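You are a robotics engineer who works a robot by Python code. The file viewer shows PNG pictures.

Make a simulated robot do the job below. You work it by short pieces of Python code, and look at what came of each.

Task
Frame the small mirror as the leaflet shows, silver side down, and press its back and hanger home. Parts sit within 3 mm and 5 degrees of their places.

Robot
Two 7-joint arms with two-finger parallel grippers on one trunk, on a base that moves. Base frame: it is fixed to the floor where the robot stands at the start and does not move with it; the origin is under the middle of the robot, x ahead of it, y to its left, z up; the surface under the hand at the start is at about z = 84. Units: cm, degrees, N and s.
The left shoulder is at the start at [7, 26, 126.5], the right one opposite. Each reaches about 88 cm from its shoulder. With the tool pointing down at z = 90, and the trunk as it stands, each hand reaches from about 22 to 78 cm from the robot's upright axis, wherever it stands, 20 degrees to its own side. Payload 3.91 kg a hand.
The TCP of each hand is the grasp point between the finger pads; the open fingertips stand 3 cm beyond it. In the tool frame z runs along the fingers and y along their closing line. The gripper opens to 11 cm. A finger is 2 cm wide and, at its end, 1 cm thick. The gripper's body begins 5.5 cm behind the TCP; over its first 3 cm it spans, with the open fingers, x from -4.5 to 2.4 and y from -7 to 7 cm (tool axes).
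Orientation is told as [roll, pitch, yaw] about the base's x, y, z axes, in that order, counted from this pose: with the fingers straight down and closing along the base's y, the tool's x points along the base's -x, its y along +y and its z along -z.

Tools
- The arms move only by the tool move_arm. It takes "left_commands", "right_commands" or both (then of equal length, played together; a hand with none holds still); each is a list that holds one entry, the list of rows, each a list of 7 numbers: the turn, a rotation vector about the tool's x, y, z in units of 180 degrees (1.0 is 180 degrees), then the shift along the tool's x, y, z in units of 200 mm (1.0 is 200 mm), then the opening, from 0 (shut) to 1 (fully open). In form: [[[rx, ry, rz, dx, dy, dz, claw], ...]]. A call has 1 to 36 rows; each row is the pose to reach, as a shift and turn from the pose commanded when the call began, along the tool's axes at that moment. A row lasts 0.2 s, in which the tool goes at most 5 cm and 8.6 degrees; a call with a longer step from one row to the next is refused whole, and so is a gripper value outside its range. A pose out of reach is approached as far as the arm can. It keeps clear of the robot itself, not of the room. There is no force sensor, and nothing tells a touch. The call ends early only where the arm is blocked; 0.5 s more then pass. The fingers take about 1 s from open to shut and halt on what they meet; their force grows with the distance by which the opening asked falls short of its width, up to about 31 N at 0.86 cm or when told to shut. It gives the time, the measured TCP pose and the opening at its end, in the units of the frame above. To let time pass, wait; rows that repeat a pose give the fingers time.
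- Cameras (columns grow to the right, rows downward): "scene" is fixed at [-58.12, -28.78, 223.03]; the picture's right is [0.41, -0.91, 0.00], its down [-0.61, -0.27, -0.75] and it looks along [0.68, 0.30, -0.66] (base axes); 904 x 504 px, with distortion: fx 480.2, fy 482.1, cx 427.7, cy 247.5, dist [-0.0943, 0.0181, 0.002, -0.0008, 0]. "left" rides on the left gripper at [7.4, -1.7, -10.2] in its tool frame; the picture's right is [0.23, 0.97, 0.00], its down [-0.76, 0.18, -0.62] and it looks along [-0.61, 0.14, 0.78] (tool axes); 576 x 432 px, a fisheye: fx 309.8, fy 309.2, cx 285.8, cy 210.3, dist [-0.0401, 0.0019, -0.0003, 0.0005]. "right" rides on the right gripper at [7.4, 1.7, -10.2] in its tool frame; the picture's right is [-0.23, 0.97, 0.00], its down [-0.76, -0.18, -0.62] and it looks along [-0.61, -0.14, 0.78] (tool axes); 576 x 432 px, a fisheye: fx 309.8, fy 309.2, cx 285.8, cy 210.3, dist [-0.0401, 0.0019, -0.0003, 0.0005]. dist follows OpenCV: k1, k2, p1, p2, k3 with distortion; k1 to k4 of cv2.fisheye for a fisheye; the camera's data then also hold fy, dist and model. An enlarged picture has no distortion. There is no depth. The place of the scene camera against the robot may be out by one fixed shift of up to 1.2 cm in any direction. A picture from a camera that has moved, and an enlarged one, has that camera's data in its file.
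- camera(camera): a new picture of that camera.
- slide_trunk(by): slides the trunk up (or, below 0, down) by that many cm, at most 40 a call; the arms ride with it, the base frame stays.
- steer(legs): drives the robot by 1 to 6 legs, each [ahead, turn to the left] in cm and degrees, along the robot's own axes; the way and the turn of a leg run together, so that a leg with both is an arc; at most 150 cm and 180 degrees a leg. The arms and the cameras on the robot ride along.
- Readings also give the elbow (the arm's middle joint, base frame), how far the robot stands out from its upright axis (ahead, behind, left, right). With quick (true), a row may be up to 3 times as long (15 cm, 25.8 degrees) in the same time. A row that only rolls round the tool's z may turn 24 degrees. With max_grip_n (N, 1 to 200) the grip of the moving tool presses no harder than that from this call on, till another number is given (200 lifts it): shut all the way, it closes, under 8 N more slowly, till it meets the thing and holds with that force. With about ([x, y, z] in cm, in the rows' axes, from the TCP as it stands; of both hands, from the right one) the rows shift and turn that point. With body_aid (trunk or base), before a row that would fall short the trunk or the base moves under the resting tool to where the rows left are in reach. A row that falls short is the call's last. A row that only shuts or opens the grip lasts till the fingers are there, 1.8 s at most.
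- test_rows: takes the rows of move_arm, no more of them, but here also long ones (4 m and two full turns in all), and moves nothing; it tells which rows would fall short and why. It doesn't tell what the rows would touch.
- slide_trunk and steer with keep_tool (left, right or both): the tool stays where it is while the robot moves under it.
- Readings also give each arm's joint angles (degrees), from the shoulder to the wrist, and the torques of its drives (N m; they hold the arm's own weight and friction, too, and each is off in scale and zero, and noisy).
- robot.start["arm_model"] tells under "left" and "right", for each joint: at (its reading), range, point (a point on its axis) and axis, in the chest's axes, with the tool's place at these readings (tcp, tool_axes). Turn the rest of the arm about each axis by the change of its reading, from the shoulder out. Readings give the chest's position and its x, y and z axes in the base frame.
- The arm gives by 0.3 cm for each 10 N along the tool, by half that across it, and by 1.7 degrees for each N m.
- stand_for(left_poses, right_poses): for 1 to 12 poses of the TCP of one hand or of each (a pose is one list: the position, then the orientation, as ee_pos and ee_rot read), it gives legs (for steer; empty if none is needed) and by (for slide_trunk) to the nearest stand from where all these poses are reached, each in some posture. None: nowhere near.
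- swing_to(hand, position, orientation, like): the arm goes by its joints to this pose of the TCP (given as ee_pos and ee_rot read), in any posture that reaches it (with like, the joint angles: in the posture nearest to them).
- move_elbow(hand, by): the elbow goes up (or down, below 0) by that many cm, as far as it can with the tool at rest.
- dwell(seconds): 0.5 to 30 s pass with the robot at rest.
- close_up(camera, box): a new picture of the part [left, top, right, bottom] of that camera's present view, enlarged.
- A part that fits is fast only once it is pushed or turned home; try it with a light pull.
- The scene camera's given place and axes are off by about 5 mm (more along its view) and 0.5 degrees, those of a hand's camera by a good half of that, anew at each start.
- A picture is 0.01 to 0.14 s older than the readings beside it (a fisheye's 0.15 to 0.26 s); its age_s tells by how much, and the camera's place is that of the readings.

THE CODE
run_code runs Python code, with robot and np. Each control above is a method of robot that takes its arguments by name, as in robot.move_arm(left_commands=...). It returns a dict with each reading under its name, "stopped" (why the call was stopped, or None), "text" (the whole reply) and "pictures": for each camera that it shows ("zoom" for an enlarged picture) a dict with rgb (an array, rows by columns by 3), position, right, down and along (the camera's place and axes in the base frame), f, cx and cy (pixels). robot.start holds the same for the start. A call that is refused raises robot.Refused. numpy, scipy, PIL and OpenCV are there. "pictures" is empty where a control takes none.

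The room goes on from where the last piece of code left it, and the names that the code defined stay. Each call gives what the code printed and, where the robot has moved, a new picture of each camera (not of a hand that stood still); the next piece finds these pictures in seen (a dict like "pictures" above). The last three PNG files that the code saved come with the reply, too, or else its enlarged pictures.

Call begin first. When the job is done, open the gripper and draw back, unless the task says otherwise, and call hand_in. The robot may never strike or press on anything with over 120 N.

Request:
begin()

```text
The code runs in /workdir/runs/start0.
time_s: 0.0
left_ee_pos: [31.22, 4.71, 118.92]
left_ee_rot: [0.0, -0.1, 0.1]
left_grip_width: 11.02
left_joint angles: [118.8, 7.2, -75.8, 131.9, -82.0, 32.5, -139.2]
left_joint torques: [16.72, 1.04, 7.77, -4.11, 0.11, -0.27, 0.04]
left_elbow: [40.15, 27.91, 145.61]
right_ee_pos: [41.17, -32.98, 114.77]
right_ee_rot: [0.1, 0.0, 0.0]
right_grip_width: 11.0
right_joint angles: [-31.1, 140.7, 34.4, 129.0, -55.4, 26.0, 166.1]
right_joint torques: [12.09, 7.81, 4.23, -2.69, 0.33, -0.01, -0.17]
right_elbow: [24.67, -48.93, 151.05]
trunk travel left (down, up): [-77.5, 16.5]
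robot x, y, heading: [0.36, -0.47, 0.2]
stands out: [48.3, 28.4, 35.5, 56.7]
chest position: [0.05, -0.03, 126.56]
chest axes: [[1.0, 0.0, -0.0001], [0.0, 1.0, 0.0001], [0.0001, -0.0001, 1.0]]
at 0 s; pictures: scene, right, left
```

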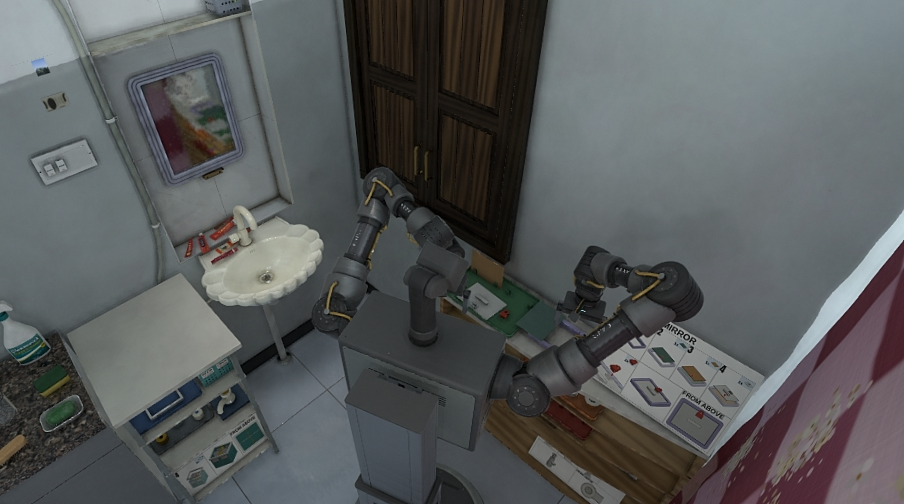

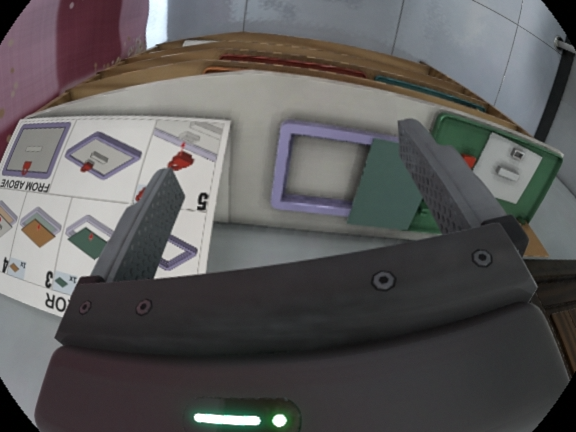

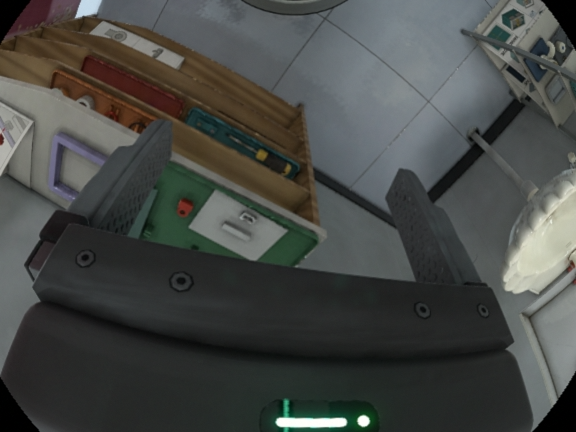

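```python
import time
print(robot.start.keys())
for k,p in robot.start['pictures'].items():
    print(k,{a:(b if a!='rgb' else b.shape) for a,b in p.items()})
print(robot.start['arm_model'])
r=robot.close_up(camera='scene',box=[590,300,780,470])
r=robot.close_up(camera='scene',box=[430,235,630,365])
r=robot.close_up(camera='right',box=[0,100,240,320])
print(r['text'])
```

```text
dict_keys(['stopped', 'text', 'time_s', 'left_ee_pos', 'left_ee_rot', 'left_grip_width', 'left_joint angles', 'left_joint torques', 'left_elbow', 'right_ee_pos', 'right_ee_rot', 'right_grip_width', 'right_joint angles', 'right_joint torques', 'right_elbow', 'trunk travel left (down, up)', 'robot x, y, heading', 'stands out', 'chest position', 'chest axes', 'pictures', 'arm_model'])
scene {'position': array([-58.12, -28.78, 223.03]), 'right': array([ 0.4069, -0.9135,  0.    ]), 'down': array([-0.6055, -0.2697, -0.7488]), 'along': array([ 0.684 ,  0.3047, -0.6628]), 'f': 480.2, 'cx': 427.7, 'cy': 247.5, 'fy': 482.1, 'dist': array([-0.0943,  0.0181,  0.002 , -0.0008,  0.    ]), 'model': 'radial', 'age_s': 0.125, 'rgb': (504, 904, 3)}
right {'position': array([ 33.72, -31.29, 124.91]), 'right': array([ 0.2274,  0.9738, -0.0014]), 'down': array([ 0.7618, -0.177 ,  0.6232]), 'along': array([ 0.6067, -0.1429, -0.7821]), 'f': 309.8, 'cx': 285.8, 'cy': 210.3, 'fy': 309.2, 'dist': array([-0.0401,  0.0019, -0.0003,  0.0005]), 'model': 'fisheye', 'age_s': 0.182, 'rgb': (432, 576, 3)}
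left {'position': array([ 23.91,   3.  , 129.16]), 'right': array([-2.282e-01,  9.736e-01,  8.000e-04]), 'down': array([0.7618, 0.178 , 0.623 ]), 'along': array([ 0.6064,  0.1427, -0.7822]), 'f': 309.8, 'cx': 285.8, 'cy': 210.3, 'fy': 309.2, 'dist': array([-0.0401,  0.0019, -0.0003,  0.0005]), 'model': 'fisheye', 'age_s': 0.203, 'rgb': (432, 576, 3)}
{'left': {'at': [118.8, 7.15, -75.82, 131.94, -82.03, 32.53, -139.18], 'range': [[-66.0, 170.0], [-23.0, 147.0], [-147.0, 147.0], [2.0, 144.0], [-84.0, 84.0], [-115.0, 115.0], [-172.0, 172.0]], 'point': [[6.98, 18.8, 0.01], [6.98, 26.03, 0.0], [16.85, 27.45, 5.43], [39.84, 27.76, 18.94], [28.12, 7.52, 17.91], [31.28, 4.79, 11.38], [31.28, 4.79, 5.88]], 'axis': [[0.0, -1.0, 0.0001], [-0.4819, 0.0001, 0.8762], [-0.8694, -0.1246, -0.4782], [0.494, -0.2433, -0.8348], [-0.6385, 0.5502, -0.5382], [0.653, 0.7574, -0.0004], [-0.0001, 0.0006, 1.0]], 'slides': [False, False, False, False, False, False, False], 'tcp': [31.29, 4.78, -7.62], 'tool_axes': [[-1.0, -0.0009, -0.0001], [-0.0009, 1.0, -0.0006], [0.0001, -0.0006, -1.0]]}, 'right': {'at': [-31.14, 140.67, 34.4, 129.03, -55.42, 26.01, 166.06], 'range': [[-66.0, 170.0], [-23.0, 147.0], [-147.0, 147.0], [2.0, 144.0], [-84.0, 84.0], [-115.0, 115.0], [-172.0, 172.0]], 'point': [[6.98, -18.76, 0.01], [6.98, -26.0, 0.01], [11.52, -33.19, 7.53], [24.88, -48.62, 24.7], [37.81, -32.16, 14.22], [41.11, -32.98, 7.25], [41.11, -32.98, 1.75]], 'axis': [[0.0, -1.0, 0.0001], [-0.856, 0.0001, 0.5169], [0.3998, -0.6337, 0.6622], [-0.2133, 0.6383, 0.7396], [0.872, -0.2171, 0.4388], [0.2417, 0.9704, -0.0003], [0.0002, -0.0004, -1.0]], 'slides': [False, False, False, False, False, False, False], 'tcp': [41.11, -32.99, -11.75], 'tool_axes': [[-1.0, 0.0008, -0.0002], [0.0008, 1.0, -0.0004], [0.0002, -0.0004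, -1.0]]}}
1.32 times; it has an f, cx and cy of its own
at 0 s; pictures: 002_zoom.png, 003_zoom.png, 004_zoom.png
```

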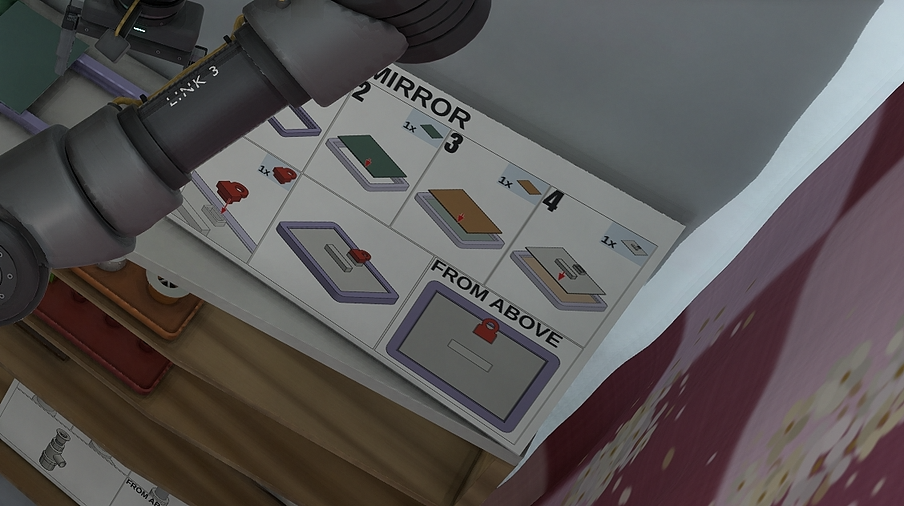

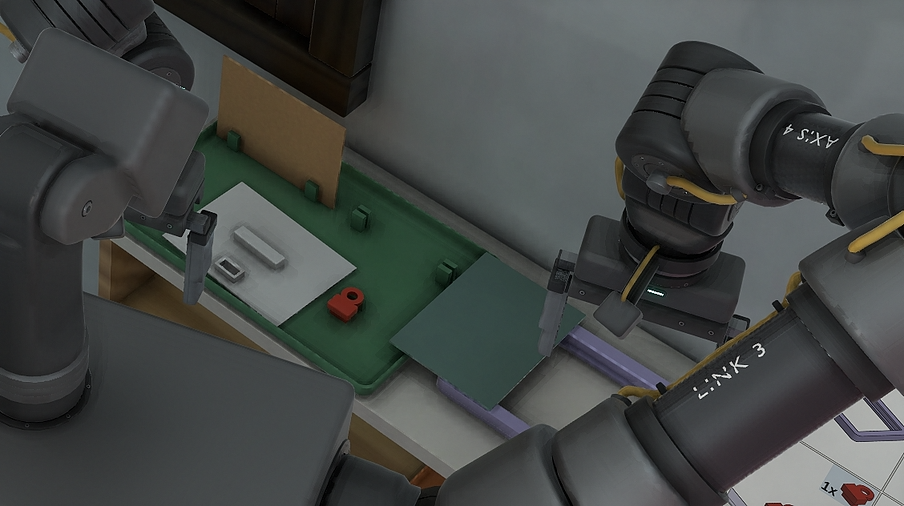

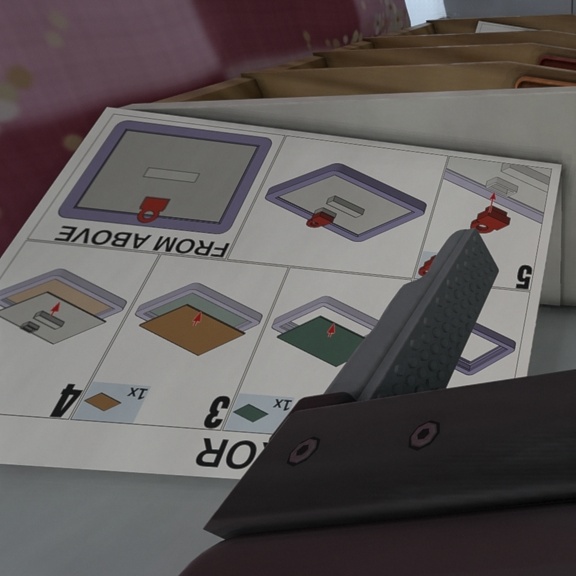

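```python
import cv2, numpy as np
from PIL import Image
from scipy.spatial.transform import Rotation as Rot
np.set_printoptions(precision=2,suppress=True)
R0=np.array([[-1,0,0],[0,1,0],[0,0,-1.]])
def rpy2R(rpy): return Rot.from_euler('xyz',rpy,degrees=True).as_matrix()@R0
def R2rpy(R): return Rot.from_matrix(R@R0.T).as_euler('xyz',degrees=True)
def camR(p): return np.array([p['right'],p['down'],p['along']],float)
def ray(p,uv):
    uv=np.array(uv,float).reshape(-1,1,2)
    K=np.array([[p['f'],0,p['cx']],[0,p.get('fy',p['f']),p['cy']],[0,0,1]])
    m=p.get('model')
    if m=='fisheye': n=cv2.fisheye.undistortPoints(uv,K,np.array(p['dist'],float))
    elif m=='radial': n=cv2.undistortPoints(uv,K,np.array(p['dist'],float))
    else: n=(uv-[p['cx'],p['cy']])/[K[0,0],K[1,1]]
    n=n.reshape(-1,2); d=np.c_[n,np.ones(len(n))]@camR(p)
    return d/np.linalg.norm(d,axis=1,keepdims=True)
def onz(p,uv,z):
    d=ray(p,uv); o=np.array(p['position'],float)
    return o+d*((z-o[2])/d[:,2])[:,None]
def proj(p,P):
    P=np.array(P,float).reshape(-1,3); c=(P-p['position'])@camR(p).T
    K=np.array([[p['f'],0,p['cx']],[0,p.get('fy',p['f']),p['cy']],[0,0,1]])
    m=p.get('model')
    if m=='fisheye':
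        r=np.hypot(c[:,0],c[:,1]); th=np.arctan2(r,c[:,2]); k=p['dist']
        td=th*(1+k[0]*th**2+k[1]*th**4+k[2]*th**6+k[3]*th**8)
        n=c[:,:2]*(td/np.maximum(r,1e-9))[:,None]
        return n*[K[0,0],K[1,1]]+[p['cx'],p['cy']]
    if m=='radial':
        return cv2.projectPoints(c,np.zeros(3),np.zeros(3),K,np.array(p['dist'],float))[0].reshape(-1,2)
    return c[:,:2]/c[:,2:]*[K[0,0],K[1,1]]+[p['cx'],p['cy']]
def tri(obs):
    A=np.zeros((3,3));b=np.zeros(3);L=[]
    for p,uv in obs:
        d=ray(p,uv)[0];o=np.array(p['position'],float);M=np.eye(3)-np.outer(d,d);A+=M;b+=M@o;L.append((M,o))
    X=np.linalg.solve(A,b)
    return X,[round(float(np.linalg.norm(M@(X-o))),2) for M,o in L]
def save(img,name): Image.fromarray(np.ascontiguousarray(img)).save(name)
def zoom(cam,box):
    r=robot.close_up(camera=cam,box=[int(b) for b in box]); return r['pictures']['zoom']
S=robot.start['pictures']
zr=zoom('right',[250,80,570,290])
zl=zoom('left',[120,130,340,300])
zs=zoom('scene',[470,255,580,355])
print({a:b for a,b in zr.items() if a!='rgb'},zr['rgb'].shape)
print(onz(S['right'],[[285,122],[272,208],[373,140],[348,225],[437,112],[562,158],[230,120],[215,222],[330,85]],85))
```

```text
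{'position': array([ 33.72, -31.29, 124.91]), 'right': array([ 0.23,  0.97, -0.  ]), 'down': array([ 0.76, -0.18,  0.62]), 'along': array([ 0.61, -0.14, -0.78]), 'f': 334.5, 'cx': 41.5, 'cy': 341.6, 'age_s': 0.182} (576, 576, 3)
[[ 49.49 -35.15  85.  ]
 [ 63.7  -40.68  85.  ]
 [ 54.79 -23.24  85.  ]
 [ 70.32 -28.78  85.  ]
 [ 51.71 -12.78  85.  ]
 [ 64.11  19.93  85.  ]
 [ 47.31 -42.47  85.  ]
 [ 64.43 -51.14  85.  ]
 [ 45.44 -28.12  85.  ]]
at 0 s; pictures: 005_zoom.png, 006_zoom.png, 007_zoom.png
```

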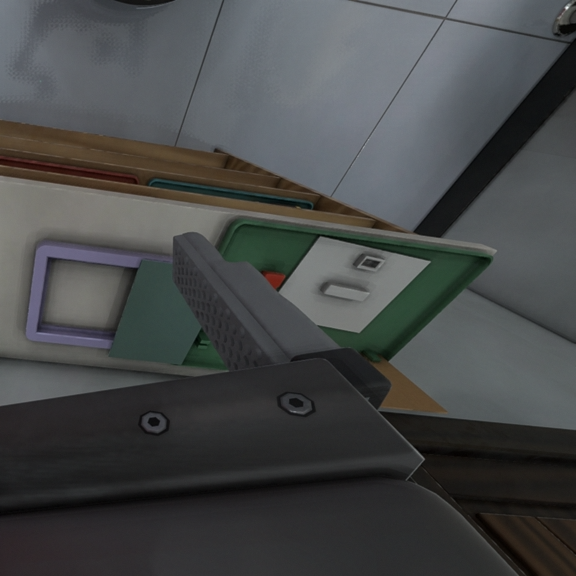

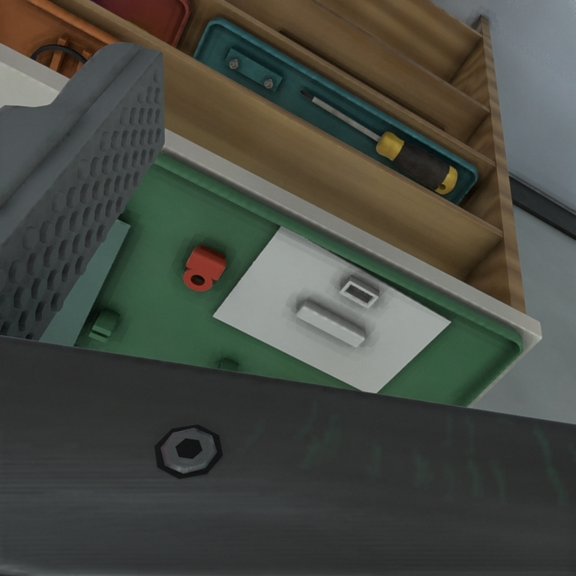

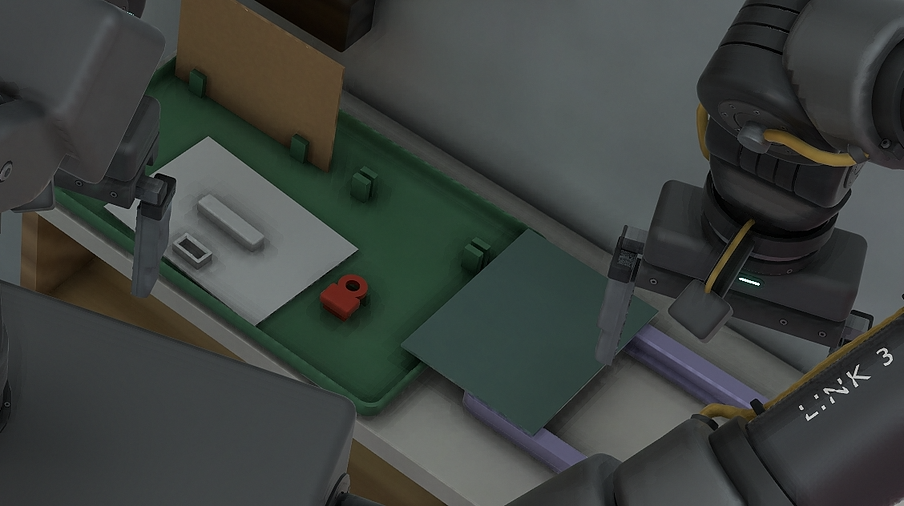

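```python
def ortho(p,z,xr,yr,s=10,grid=5):
    # picture: up = +x, left = +y
    H=int((xr[1]-xr[0])*s);W=int((yr[1]-yr[0])*s)
    X=xr[1]-(np.arange(H)+.5)/s;Y=yr[1]-(np.arange(W)+.5)/s
    XX,YY=np.meshgrid(X,Y,indexing='ij')
    uv=proj(p,np.c_[XX.ravel(),YY.ravel(),np.full(XX.size,z)]).astype(np.float32).reshape(H,W,2)
    im=cv2.remap(p['rgb'],uv[...,0],uv[...,1],cv2.INTER_CUBIC)
    if grid:
        ov=im.copy()
        for x in np.arange(np.ceil(xr[0]/grid)*grid,xr[1],grid):
            v=int((xr[1]-x)*s);cv2.line(ov,(0,v),(W,v),(255,255,0),1)
        for y in np.arange(np.ceil(yr[0]/grid)*grid,yr[1],grid):
            u=int((yr[1]-y)*s);cv2.line(ov,(u,0),(u,H),(255,255,0),1)
        im=cv2.addWeighted(im,.75,ov,.25,0)
        for x in np.arange(np.ceil(xr[0]/grid)*grid,xr[1],grid):
            v=int((xr[1]-x)*s);cv2.putText(im,'%g'%x,(2,v),0,.4,(255,255,0),1)
        for y in np.arange(np.ceil(yr[0]/grid)*grid,yr[1],grid):
            u=int((yr[1]-y)*s);cv2.putText(im,'%g'%y,(u,12),0,.4,(255,255,0),1)
    return im
for k in ['scene','right','left']:
    save(ortho(S[k],85,(30,85),(-90,25),s=9),f'o_{k}.png')
```

```text
at 0 s; pictures: o_scene.png, o_right.png, o_left.png
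```

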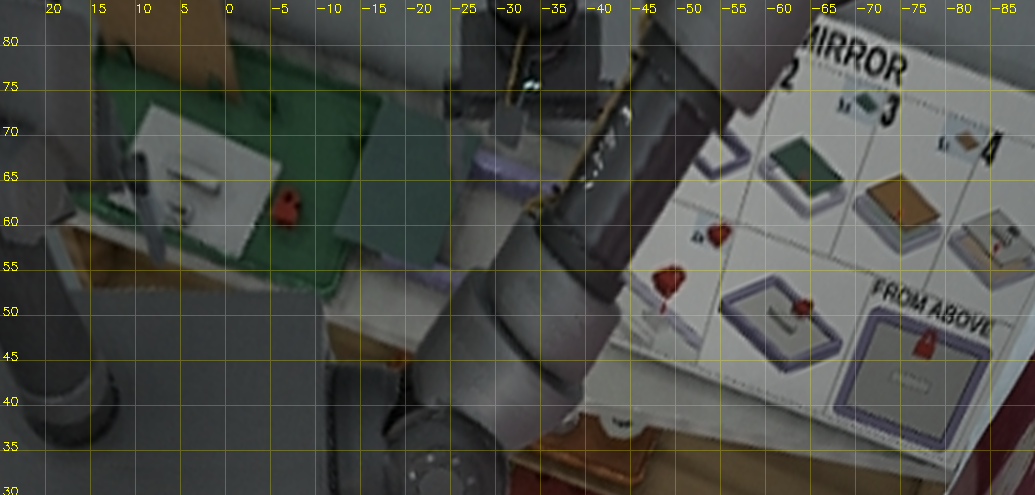

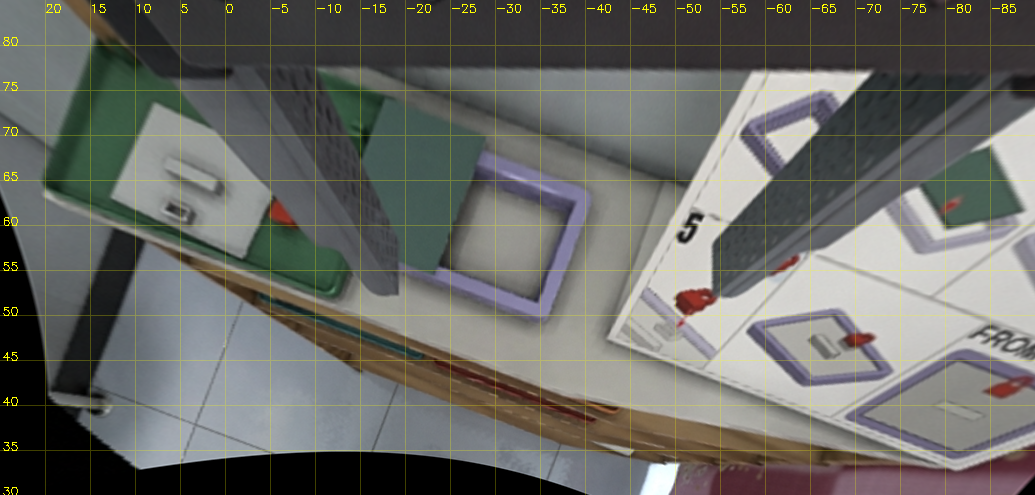

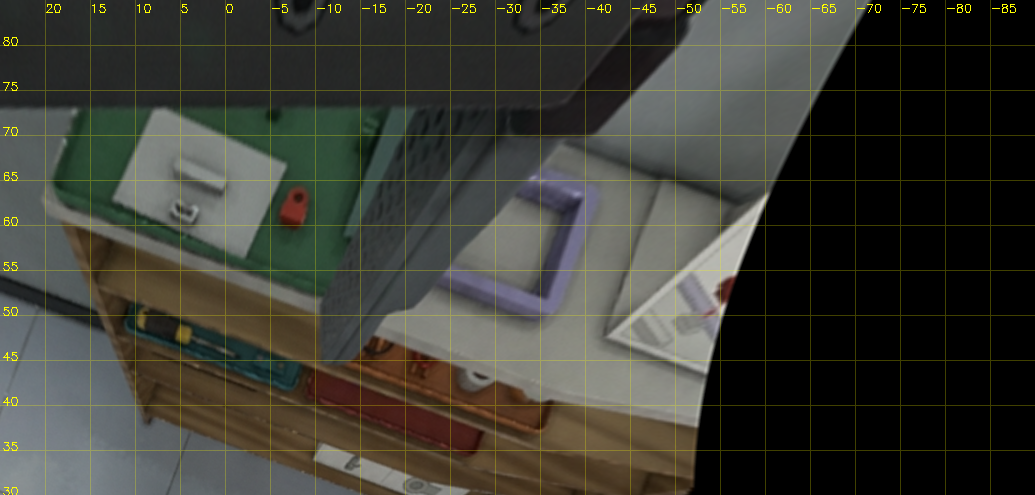

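```python
from scipy.spatial.transform import Slerp
last=robot.start
cmd={h:[np.array(last[h+'_ee_pos'],float),rpy2R(last[h+'_ee_rot']),1.0] for h in ['left','right']}
def meas(h,r=None):
    r=r or last
    return np.array(r[h+'_ee_pos'],float),rpy2R(r[h+'_ee_rot'])
def sync(h):
    p,R=meas(h);cmd[h][0]=p;cmd[h][1]=R
def mkrows(h,way,step=3.0,ang=6.0):
    p0,Rc,g0=cmd[h];rows=[];pp,RR,gg=p0,Rc,g0;P=[]
    for w in way:
        p=pp if w[0] is None else np.array(w[0],float);R=RR if w[1] is None else w[1];g=gg if len(w)<3 or w[2] is None else w[2]
        a=np.degrees(Rot.from_matrix(RR.T@R).magnitude())
        n=max(1,int(np.ceil(max(np.linalg.norm(p-pp)/step,a/ang)-1e-6)))
        rv=Rot.from_matrix(RR.T@R).as_rotvec()
        for i in range(1,n+1):
            t=i/n;P.append((pp+(p-pp)*t,RR@Rot.from_rotvec(rv*t).as_matrix(),gg+(g-gg)*t))
        pp,RR,gg=p,R,g
    return P
def rel(h,P):
    p0,Rc,_=cmd[h]
    return [[float(x) for x in list(Rot.from_matrix(Rc.T@R).as_rotvec()/np.pi)+list(Rc.T@(p-p0)/20)+[min(1,max(0,g))]] for p,R,g in P]
def report(h):
    p,R=meas(h)
    print(h,'pos',p,'uvz',toS(p),'rpy',np.array(last[h+'_ee_rot']),'w',last[h+'_grip_width'],'err',p-cmd[h][0],'%.1fdeg'%np.degrees(Rot.from_matrix(R.T@cmd[h][1]).magnitude()),'\n  q',last[h+'_joint angles'],'tq',last[h+'_joint torques'],'elbow',last[h+'_elbow'],'stopped:',last['stopped'])
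def go(h,way,step=3.0,ang=6.0,quiet=False,**kw):
    global last
    P=mkrows(h,way,step,ang)
    while P:
        Q,P=P[:36],P[36:]
        last=robot.move_arm(**{h+'_commands':[rel(h,Q)]},**kw)
        cmd[h]=[Q[-1][0],Q[-1][1],Q[-1][2]]
        if last['stopped']:
            print('STOP',last['text']);report(h);sync(h);return False
    if not quiet: report(h)
    return True
def test(h,way):
    P=mkrows(h,way,step=8,ang=20)
    r=robot.test_rows(**{h+'_commands':[rel(h,P[:36])]});print(r['text']);return r
TH=-19.1
RS=Rot.from_euler('z',TH,degrees=True).as_matrix()
def toS(p): return np.array(p,float)@RS
def frS(p): return np.array(p,float)@RS.T
def ori(roll=0,pitch=0,yaw=0): return RS@rpy2R([roll,pitch,yaw])
def pic(cam):
    return robot.camera(camera=cam)['pictures'][cam]
def orthoS(p,z,ur,vr,s=10,grid=5,name=None):
    q=dict(p)
    for k in ['position','right','down','along']: q[k]=toS(p[k])
    im=ortho(q,z,ur,vr,s,grid)
    if name: save(im,name)
    return im
test('right',[(frS([60,-2,102]),ori())])
go('right',[(frS([60,-2,102]),ori())])
print(last['text'])
```

```text
right hand would fall short: row 2, 3 (row 2: joint 1, 7 at its end (1 is at the shoulder); short by 2.8 cm and 3.0 degrees; another posture of the arm reaches the last pose; with body_aid the robot looks for a place from which the rows are in reach)
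right pos [ 49.45 -27.04 107.87] uvz [ 55.58  -9.37 107.87] rpy [ 0.1  0.2 -9.9] w 11.0 err [-6.59 -5.52  5.87] 9.2deg 
  q [-67.3, 142.3, 70.3, 111.6, -78.3, 14.7, 172.3] tq [16.6, 4.02, 5.68, -1.36, 0.47, -0.08, -0.2] elbow [36.74, -46.8, 137.92] stopped: None
time_s: 1.6
left_ee_pos: [31.27, 4.66, 118.82]
left_ee_rot: [0.0, -0.1, 0.0]
left_grip_width: 11.02
left_joint angles: [118.5, 7.1, -76.0, 132.1, -82.0, 32.1, -139.0]
left_joint torques: [16.83, 1.07, 8.18, -3.95, 0.05, -0.27, 0.04]
left_elbow: [40.05, 27.6, 145.42]
right_ee_pos: [49.45, -27.04, 107.87]
right_ee_rot: [0.1, 0.2, -9.9]
right_grip_width: 11.0
right_joint angles: [-67.3, 142.3, 70.3, 111.6, -78.3, 14.7, 172.3]
right_joint torques: [16.6, 4.02, 5.68, -1.36, 0.47, -0.08, -0.2]
right_elbow: [36.74, -46.8, 137.92]
right hand out of reach, approached as far as the arm can: row 5 (row 5: joint 1, 7 at its end (1 is at the shoulder); short by 1.9 cm and 2.0 degrees)
right joints allow a turn about the tool's z of: [0.0, -340.0]
trunk travel left (down, up): [-77.5, 16.5]
robot x, y, heading: [0.35, -0.47, 0.2]
stands out: [54.2, 28.4, 35.4, 54.4]
chest position: [0.04, -0.14, 126.71]
chest axes: [[1.0, -0.0001, 0.0002], [0.0001, 1.0, 0.0007], [-0.0002, -0.0007, 1.0]]
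at 2 s; pictures: scene, right
```

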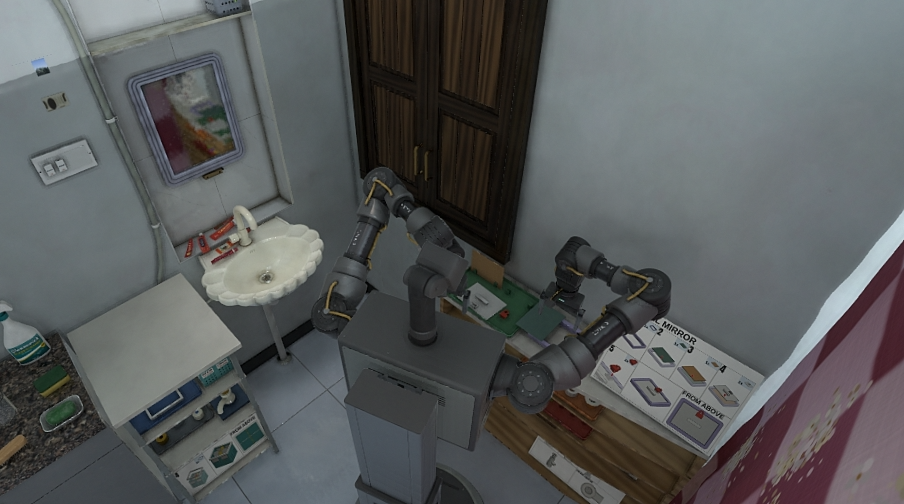

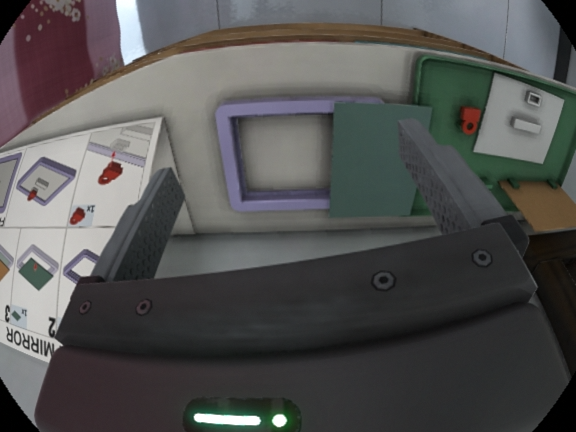

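```python
sync('right')
AM=robot.start['arm_model']
def fk(h,q,chest=None,full=False):
    m=AM[h];T=np.eye(4);pts=[];axs=[]
    for i in range(7):
        a=np.array(m['axis'][i]);a=a/np.linalg.norm(a);p=np.array(m['point'][i])
        pts.append(T[:3,:3]@p+T[:3,3]);axs.append(T[:3,:3]@a)
        R=Rot.from_rotvec(a*np.radians(q[i]-m['at'][i])).as_matrix()
        Ti=np.eye(4);Ti[:3,:3]=R;Ti[:3,3]=p-R@p;T=T@Ti
    cp,cR=chest if chest is not None else (np.array(last['chest position']),np.array(last['chest axes']).T)
    p=cp+cR@(T[:3,:3]@np.array(m['tcp'])+T[:3,3]);R=cR@T[:3,:3]@np.array(m['tool_axes']).T
    if full: return p,R,np.array([cp+cR@x for x in pts]),np.array([cR@x for x in axs])
    return p,R
print(fk('right',last['right_joint angles'])[0],R2rpy(fk('right',last['right_joint angles'])[1]))
A1=seen['right']
z1=zoom('right',[205,60,445,240])
z2=zoom('right',[0,110,180,290])
z3=zoom('scene',[600,310,700,400])
```

```text
[ 49.41 -27.12 107.75] [ 0.13  0.12 -9.98]
at 2 s; pictures: 011_zoom.png, 012_zoom.png, 013_zoom.png
```

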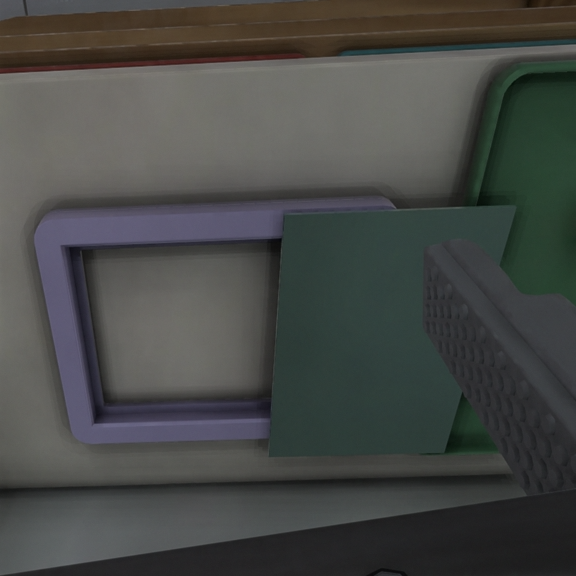

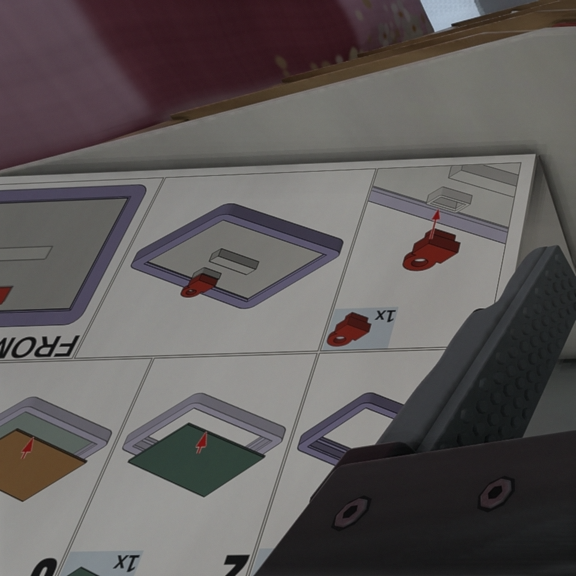

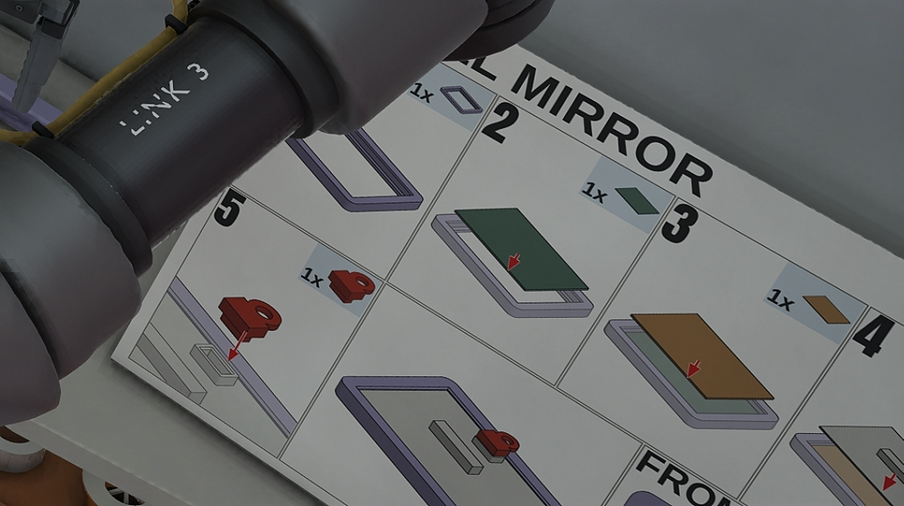

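```python
from scipy.optimize import least_squares
LIM={h:np.array(AM[h]['range']) for h in AM}
_K={}
for h in AM:
    m=AM[h];A=np.array(m['axis']);A=A/np.linalg.norm(A,axis=1,keepdims=True)
    _K[h]=(A,np.array(m['point']),np.array(m['at']),np.array([[[0,-a[2],a[1]],[a[2],0,-a[0]],[-a[1],a[0],0]] for a in A]),np.array(m['tcp']),np.array(m['tool_axes']).T)
def fkf(h,q,chest):
    A,P,at,Ks,tcp,TA=_K[h];R=chest[1].copy();t=chest[0].copy();d=np.radians(np.array(q)-at);pts=np.zeros((7,3));axs=np.zeros((7,3))
    for i in range(7):
        pts[i]=R@P[i]+t;axs[i]=R@A[i]
        Ri=np.eye(3)+np.sin(d[i])*Ks[i]+(1-np.cos(d[i]))*Ks[i]@Ks[i]
        t=t+R@(P[i]-Ri@P[i]);R=R@Ri
    return R@tcp+t,R@TA,pts,axs
def chestnow(): return (np.array(last['chest position'],float),np.array(last['chest axes'],float).T)
def ik(h,p,R,q0,chest=None,iters=60,center=True):
    chest=chest or chestnow();q=np.array(q0,float);lo,hi=LIM[h].T;mid=(lo+hi)/2;hw=(hi-lo)/2
    for it in range(iters):
        pp,RR,pts,axs=fkf(h,q,chest)
        e=np.r_[(p-pp)/30,cv2.Rodrigues(R@RR.T)[0].ravel()]
        J=np.r_[np.cross(axs,pp-pts).T/30,axs.T]
        Ji=J.T@np.linalg.inv(J@J.T+1e-3*np.eye(6))
        dq=Ji@e
        if center and it<iters-6:
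            x=(q-mid)/hw;gr=-np.sign(x)*np.abs(x)**5*0.4
            dq+=(np.eye(7)-Ji@J)@gr
        m=np.abs(dq).max()
        if m>.4:dq*=.4/m
        q=np.clip(q+np.degrees(dq),lo,hi)
    pp,RR,pts,axs=fkf(h,q,chest)
    return q,np.linalg.norm(p-pp)+30*np.linalg.norm(cv2.Rodrigues(R@RR.T)[0]),np.minimum(q-lo,hi-q).min(),pts
rng=np.random.default_rng(0)
def sols(h,p,R,n=30,chest=None,show=True):
    out=[];lo,hi=LIM[h].T
    for i in range(n):
        q,e,mg,pts=ik(h,p,R,rng.uniform(lo*.9,hi*.9),chest)
        if e<.2 and not any(np.abs(q-o[0]).max()<25 for o in out): out.append((q,mg,pts))
    out.sort(key=lambda o:-o[1])
    if show:
        for q,mg,pts in out: print(np.round(q),'margin %.0f'%mg,'elbow(S)',toS(pts[3]))
    return out
t=time.time()
for h,P in [('right',[60,-2,102]),('right',[66,-7,90]),('left',[60,22,104]),('left',[60,24,90])]:
    print(h,P);sols(h,frS(P),ori())
print(time.time()-t)
# triangulation of frame and mirror
print('frame outer', toS(onz(z1,[[33,212],[72,445]],85.5)))
print('frame inner', toS(onz(z1,[[61,246],[94,423],[281,239],[270,419]],85.5)))
print('mirror', toS(onz(z1,[[284,213],[516,206],[444,453],[268,456]],85.8)))
```

```text
right [60, -2, 102]
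right [66, -7, 90]
[  84.   28. -102.   71.  -75.    0.  152.] margin 9 elbow(S) [ 52.83 -25.4  122.74]
[  90.  -22.  115.   74.   66.    7. -124.] margin 1 elbow(S) [ 45.46   0.49 125.55]
left [60, 22, 104]
[ 102.  -15. -125.   40.  -73.   36.  128.] margin 8 elbow(S) [ 35.65  26.87 132.72]
left [60, 24, 90]
[ 65. -13. -12.  23. -68. -84.  65.] margin 10 elbow(S) [ 33.71  29.58 113.71]
[  50.  -17.   -6.   50.  -27. -103.   24.] margin 6 elbow(S) [ 29.76  25.95 105.71]
[  49.  -17.  -19.   52.   17. -103.  -11.] margin 6 elbow(S) [ 29.38  25.06 105.2 ]
[  86.  -17. -131.   27.  -65.   32.  124.] margin 6 elbow(S) [ 35.83  25.77 122.07]
3.153534412384033
frame outer [[ 58.02 -17.33  85.5 ]
 [ 73.51 -18.12  85.5 ]]
frame inner [[ 59.9  -16.23  85.5 ]
 [ 71.78 -16.34  85.5 ]
 [ 60.37  -4.45  85.5 ]
 [ 72.29  -4.82  85.5 ]]
mirror [[58.9  -4.37 85.8 ]
 [59.39  7.47 85.8 ]
 [75.79  6.96 85.8 ]
 [75.19 -4.93 85.8 ]]
at 2 s; pictures: none, as the robot has not moved
```

```python
t=time.time()
for h,sg in [('right',-1),('left',1)]:
  for dz in [-15,-30,-45]:
    for x in [45,55]:
        for y in [0,20]:
            o=sols(h,np.array([x,sg*y,dz]),rpy2R([0,0,0]),n=14,chest=(np.zeros(3),np.eye(3)),show=False)
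            print(h,dz,x,sg*y,' | '.join('%s m%.0f'%(np.round(q).astype(int),m) for q,m,_ in o[:3]))
print(time.time()-t)
```

```text
right -15 45 0 [ 126   -2 -116  104  -54   29 -163] m9
right -15 45 -20 
right -15 55 0 [ 113   -4 -108   75  -77   28  168] m4 | [ 128  -10 -137   83  -39   43 -172] m0
right -15 55 -20 [ 118   23 -115   95  -74   24  160] m10
right -30 45 0 [ 106   -5 -121  101  -56   10 -165] m7
right -30 45 -20 
right -30 55 0 [  93   -4 -104   71  -77    8  165] m7
right -30 55 -20 [  97   24 -109   92  -73    5  158] m11
right -45 45 0 [  20   -8  -41   90   19 -112   24] m3 | [ 70  -1 -99  81 -78 -18 171] m1
right -45 45 -20 
right -45 55 0 [  32  -15  -32   66   27 -103    8] m8 | [  31  -15  -24   68    0 -102   28] m8 | [ 69  -7 -89  48 -78 -18 142] m6
right -45 55 -20 [ 73  22 -98  76 -72 -11 143] m12 | [  25    1  -16   85   21 -110   -6] m5
left -15 45 0 [ 126   -2 -116  104  -54   29 -163] m9
left -15 45 20 
left -15 55 0 [ 128  -10 -137   83  -39   43 -172] m0
left -15 55 20 [ 118   23 -115   95  -74   24  160] m10
left -30 45 0 [ 106   -5 -121  101  -56   10 -165] m7
left -30 45 20 
left -30 55 0 [  93   -4 -104   71  -77    8  165] m7
left -30 55 20 [  97   24 -109   93  -73    5  158] m11
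left -45 45 0 [  20   -8  -43   90   22 -112   22] m3 | [ 70  -1 -99  81 -78 -18 171] m1
left -45 45 20 [  73   29 -103  102  -72  -19  162] m10
left -45 55 0 [  31  -16  -19   68  -15 -102   39] m7 | [ 69  -7 -89  48 -78 -17 142] m6
left -45 55 20 [ 73  22 -98  76 -72 -11 143] m12 | [  24   -2   -8   85    3 -109    5] m6
7.8240647315979
at 2 s; pictures: none, as the robot has not moved
```

```python
a=orthoS(S['right'],0,(-20,90),(-130,90),s=4,grid=10)
b=orthoS(S['left'],0,(-20,90),(-130,90),s=4,grid=10)
c=orthoS(S['scene'],0,(-60,90),(-130,90),s=4,grid=10)
save(np.vstack([a,b]),'fl.png');save(c,'fl2.png')
for nm,o in {'leaflet corner FL':[(S['right'],[231,120]),(S['left'],[33,122]),(A1,[163,117])],'leaflet FR':[(S['right'],[21,117]),(S['scene'],[709,458])]}.items():
    X,e=tri(o);print(nm,toS(X),e)
print(toS(onz(S['scene'],[[767,376]],105)))
```

```text
leaflet corner FL [ 58.84 -24.39  85.03] [0.27, 0.15, 0.18]
leaflet FR [ 57.36 -66.25  84.42] [0.01, 0.01]
[[ 79.12 -67.86 105.  ]]
at 2 s; pictures: fl.png, fl2.png
```

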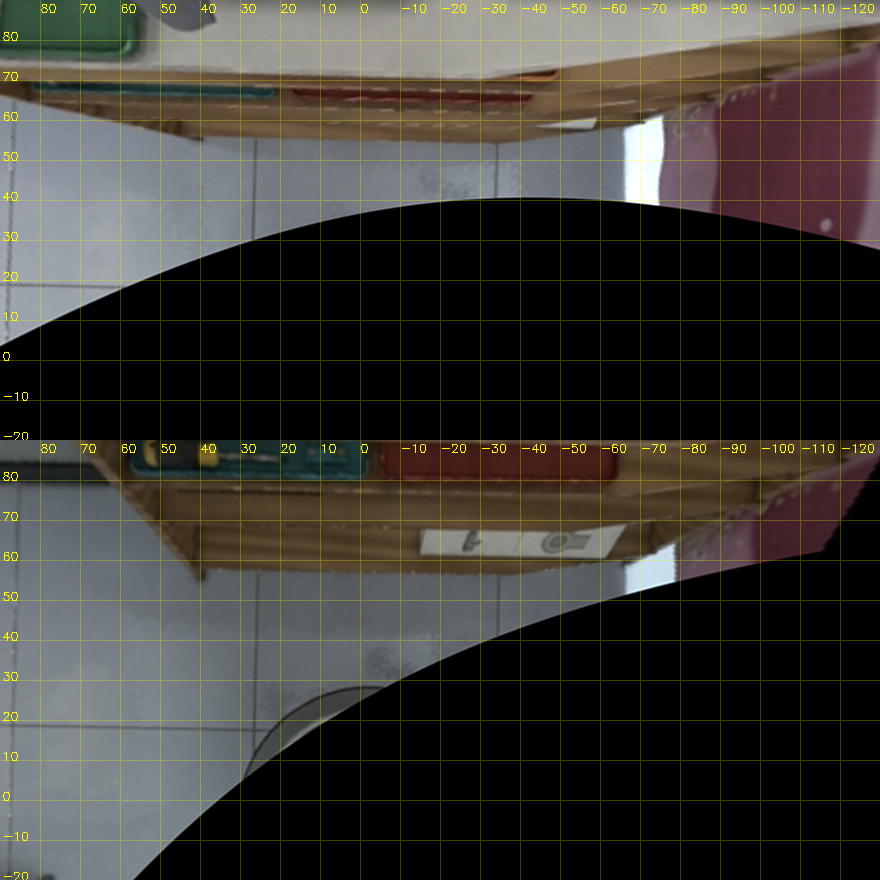

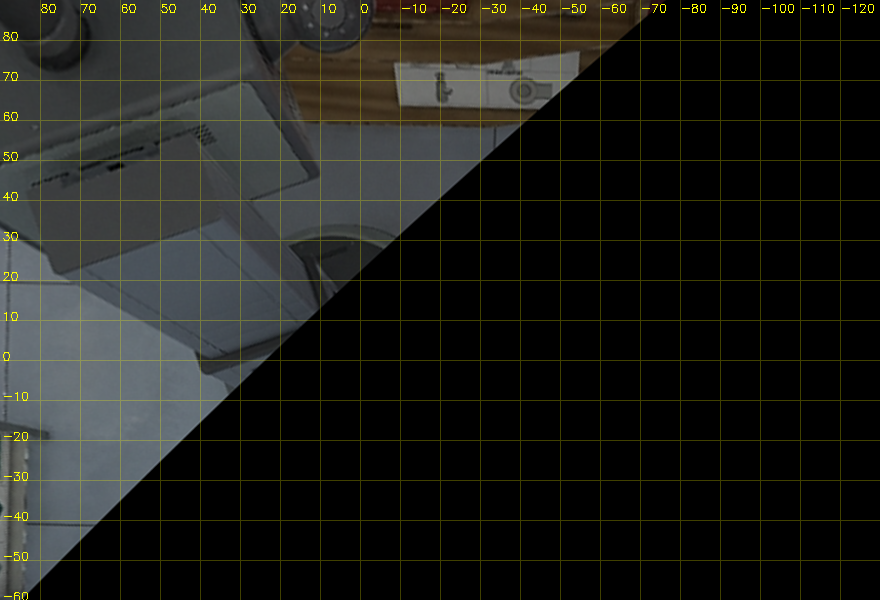

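```python
def go(h,way,step=3.0,ang=6.0,quiet=False,**kw):
    global last
    P=mkrows(h,way,step,ang)
    while P:
        Q,P=P[:36],P[36:]
        last=robot.move_arm(**{h+'_commands':[rel(h,Q)]},**kw)
        cmd[h]=[Q[-1][0],Q[-1][1],Q[-1][2]]
        if last['stopped'] or 'out of reach' in last['text']:
            print('STOP',[l for l in last['text'].split('\n') if 'reach' in l or 'block' in l or 'stop' in l]);report(h);sync(h);return False
    if not quiet: report(h)
    return True
go('right',[([41,-32,114],rpy2R([0,0,0]))])
last=robot.slide_trunk(by=12);sync('left');sync('right')
last=robot.steer(legs=[[0,26]]);sync('left');sync('right')
print(last['text'])
```

```text
right pos [ 40.86 -32.   114.04] uvz [ 49.08 -16.87 114.04] rpy [-0.1 -0.3 -0.2] w 11.0 err [-0.14  0.    0.04] 0.4deg 
  q [-43.8, 133.4, 56.0, 130.2, -71.9, 24.1, 168.3] tq [12.4, 7.9, 4.62, -2.22, 0.19, 0.03, -0.22] elbow [27.23, -52.0, 145.2] stopped: None
time_s: 7.3
left_ee_pos: [26.04, 17.95, 130.86]
left_ee_rot: [0.0, -0.1, 26.0]
left_grip_width: 11.02
left_joint angles: [118.8, 7.2, -75.6, 132.0, -82.1, 32.7, -139.2]
left_joint torques: [16.41, 1.39, 8.5, -3.83, 0.19, -0.25, 0.07]
left_elbow: [23.67, 42.41, 157.25]
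right_ee_pos: [50.72, -10.81, 126.14]
right_ee_rot: [-0.2, 0.1, 25.8]
right_grip_width: 11.0
right_joint angles: [-43.3, 133.8, 55.2, 129.9, -71.4, 24.4, 168.2]
right_joint torques: [12.66, 7.38, 4.66, -2.16, 0.22, 0.0, -0.17]
right_elbow: [47.36, -34.3, 157.56]
trunk travel left (down, up): [-89.4, 4.6]
robot x, y, heading: [0.04, 0.0, 26.0]
stands out: [48.2, 28.4, 35.6, 59.5]
chest position: [-0.0, -0.06, 138.44]
chest axes: [[0.8991, 0.4377, 0.0], [-0.4377, 0.8991, 0.0001], [0.0001, -0.0001, 1.0]]
at 7 s; pictures: scene, right, left
```

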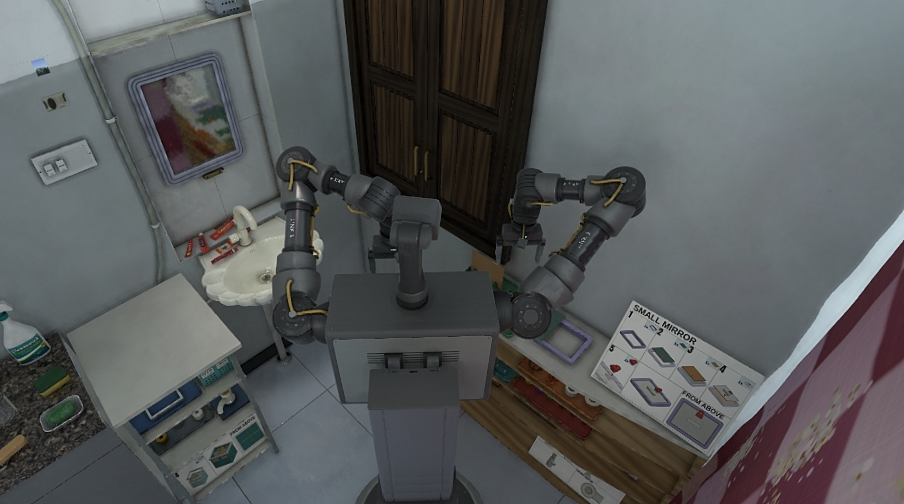

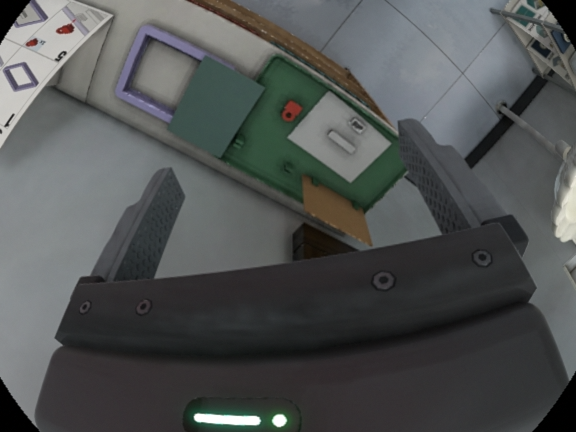

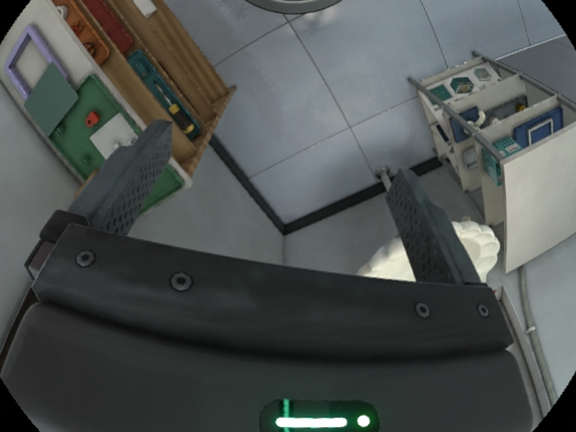

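```python
A2=seen['right'];B2=seen['left']
X,e=tri([(A2,[293,234]),(seen['scene'],[504,263])]);print('cab front corner',toS(X),e)
X,e=tri([(A2,[304,222]),(seen['scene'],[513,257])]);print('cab wall corner',toS(X),e)
X,e=tri([(A2,[303,211]),(seen['scene'],[505,266])]);print('card top right',toS(X),e)
ch=chestnow()
def sim(h,qa,qb,n=10):
    for t in np.linspace(0,1,n+1):
        q=np.array(qa)*(1-t)+np.array(qb)*t
        p,R,pts,_=fkf(h,q,ch);print('%.1f'%t,'tcp',np.round(toS(p)),'wrist',np.round(toS(pts[5])),'elbow',np.round(toS(pts[3])))
Rh=Rot.from_euler('z',26,degrees=True).as_matrix()
tgt={}
for h,P in [('left',[48,24,104]),('right',[46,-20,108])]:
    p=Rh@np.array(P,float);R=Rh@rpy2R([0,-55,0])
    q,e,m,pts=ik(h,p,R,[20,5,0,100,0,-70,0]);print(h,q,e,m);tgt[h]=(p,R,q)
    sim(h,last[h+'_joint angles'],q)
```

```text
cab front corner [93.68 35.63 73.61] [0.92, 0.92]
cab wall corner [ 60.54  13.86 114.01] [0.09, 0.09]
card top right [69.56 21.14 98.34] [0.48, 0.48]
left [ -2.23  14.01 -27.2  130.89  45.18 -67.79 -16.53] 2.720673034718436e-09 13.107729040897851
0.0 tcp [ 19.  25. 131.] wrist [ 19.  25. 150.] elbow [  8.  48. 157.]
0.1 tcp [ 21.  18. 130.] wrist [ 20.  25. 147.] elbow [ 10.  50. 150.]
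0.2 tcp [ 24.  11. 132.] wrist [ 20.  25. 145.] elbow [ 11.  52. 143.]
0.3 tcp [ 26.   9. 137.] wrist [ 20.  26. 143.] elbow [ 11.  52. 135.]
0.4 tcp [ 29.  11. 143.] wrist [ 21.  27. 142.] elbow [  9.  52. 127.]
0.5 tcp [ 33.  17. 146.] wrist [ 20.  30. 139.] elbow [  7.  50. 120.]
0.6 tcp [ 35.  27. 145.] wrist [ 20.  33. 136.] elbow [  3.  47. 114.]
0.7 tcp [ 35.  37. 139.] wrist [ 18.  36. 132.] elbow [ -1.  44. 109.]
0.8 tcp [ 33.  46. 129.] wrist [ 15.  38. 126.] elbow [ -7.  39. 105.]
0.9 tcp [ 26.  51. 116.] wrist [ 11.  40. 121.] elbow [-12.  35. 102.]
1.0 tcp [ 17.  51. 104.] wrist [  6.  40. 115.] elbow [-18.  30. 101.]
right [ 20.85  35.   -41.45 138.28 -42.74 -91.29  94.81] 2.3760084870600923e-11 5.722290716766707
0.0 tcp [ 52.   6. 126.] wrist [ 52.   6. 145.] elbow [ 56. -17. 158.]
0.1 tcp [ 57.   3. 125.] wrist [ 55.   1. 144.] elbow [ 56. -24. 156.]
0.2 tcp [ 61.   1. 123.] wrist [ 56.  -4. 141.] elbow [ 55. -30. 152.]
0.3 tcp [ 63.  -2. 121.] wrist [ 57.  -8. 137.] elbow [ 54. -34. 147.]
0.4 tcp [ 64.  -3. 117.] wrist [ 56. -11. 133.] elbow [ 53. -37. 141.]
0.5 tcp [ 64.  -2. 114.] wrist [ 55. -11. 128.] elbow [ 52. -38. 135.]
0.6 tcp [ 62.  -0. 110.] wrist [ 52.  -9. 124.] elbow [ 51. -38. 128.]
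0.7 tcp [ 60.   3. 108.] wrist [ 49.  -6. 120.] elbow [ 50. -35. 122.]
0.8 tcp [ 56.   8. 106.] wrist [ 45.  -2. 118.] elbow [ 49. -31. 116.]
0.9 tcp [ 52.  13. 106.] wrist [ 41.   3. 118.] elbow [ 48. -25. 112.]
1.0 tcp [ 47.  18. 108.] wrist [ 36.   7. 119.] elbow [ 47. -18. 109.]
at 7 s; pictures: none, as the robot has not moved
```

```python
qR=np.array([-3,12,-25,130,35,-68,-5.])
sim('right',last['right_joint angles'],qR)
p,R,q=tgt['left']
last=robot.swing_to(hand='left',position=[float(x) for x in p],orientation=[float(x) for x in R2rpy(R)],like=[float(x) for x in q]);sync('left');report('left');print(last['text'])
```

```text
0.0 tcp [ 52.   6. 126.] wrist [ 52.   6. 145.] elbow [ 56. -17. 158.]
0.1 tcp [ 55.   6. 125.] wrist [ 55.   1. 143.] elbow [ 56. -24. 154.]
0.2 tcp [ 58.   7. 124.] wrist [ 57.  -3. 140.] elbow [ 55. -31. 149.]
0.3 tcp [ 60.   6. 123.] wrist [ 58.  -7. 136.] elbow [ 54. -36. 143.]
0.4 tcp [ 63.   6. 122.] wrist [ 58. -10. 131.] elbow [ 51. -39. 135.]
0.5 tcp [ 65.   5. 120.] wrist [ 56. -10. 126.] elbow [ 48. -40. 128.]
0.6 tcp [ 65.   5. 117.] wrist [ 54. -10. 122.] elbow [ 45. -39. 120.]
0.7 tcp [ 65.   6. 113.] wrist [ 51.  -7. 118.] elbow [ 41. -36. 113.]
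0.8 tcp [ 62.   8. 109.] wrist [ 48.  -3. 115.] elbow [ 37. -31. 108.]
0.9 tcp [ 57.  12. 105.] wrist [ 44.   2. 114.] elbow [ 33. -25. 103.]
1.0 tcp [ 50.  19. 104.] wrist [ 39.   7. 115.] elbow [ 29. -18. 101.]
left pos [ 32.58  42.51 103.99] uvz [ 16.88  50.83 103.99] rpy [ -0.2 -55.   26. ] w 11.02 err [0. 0. 0.] 0.0deg 
  q [-2.6, 12.8, -26.1, 131.1, 44.7, -68.0, -17.7] tq [8.39, 0.22, 4.0, 6.32, -0.21, 0.56, 0.0] elbow [-7.21, 33.34, 101.07] stopped: None
time_s: 12.0
left_ee_pos: [32.58, 42.51, 103.99]
left_ee_rot: [-0.2, -55.0, 26.0]
left_grip_width: 11.02
left_joint angles: [-2.6, 12.8, -26.1, 131.1, 44.7, -68.0, -17.7]
left_joint torques: [8.39, 0.22, 4.0, 6.32, -0.21, 0.56, 0.0]
left_elbow: [-7.21, 33.34, 101.07]
right_ee_pos: [50.73, -10.79, 126.14]
right_ee_rot: [-0.2, 0.1, 25.8]
right_grip_width: 11.0
right_joint angles: [-43.2, 133.8, 55.2, 129.9, -71.4, 24.5, 168.2]
right_joint torques: [12.69, 7.86, 4.77, -2.03, 0.27, 0.03, -0.17]
right_elbow: [47.36, -34.3, 157.56]
trunk travel left (down, up): [-89.4, 4.6]
robot x, y, heading: [0.03, 0.0, 26.0]
stands out: [51.0, 28.4, 40.1, 59.4]
chest position: [0.01, -0.03, 138.4]
chest axes: [[0.8991, 0.4377, -0.0002], [-0.4377, 0.8991, 0.0], [0.0002, 0.0001, 1.0]]
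at 12 s; pictures: scene, left
```

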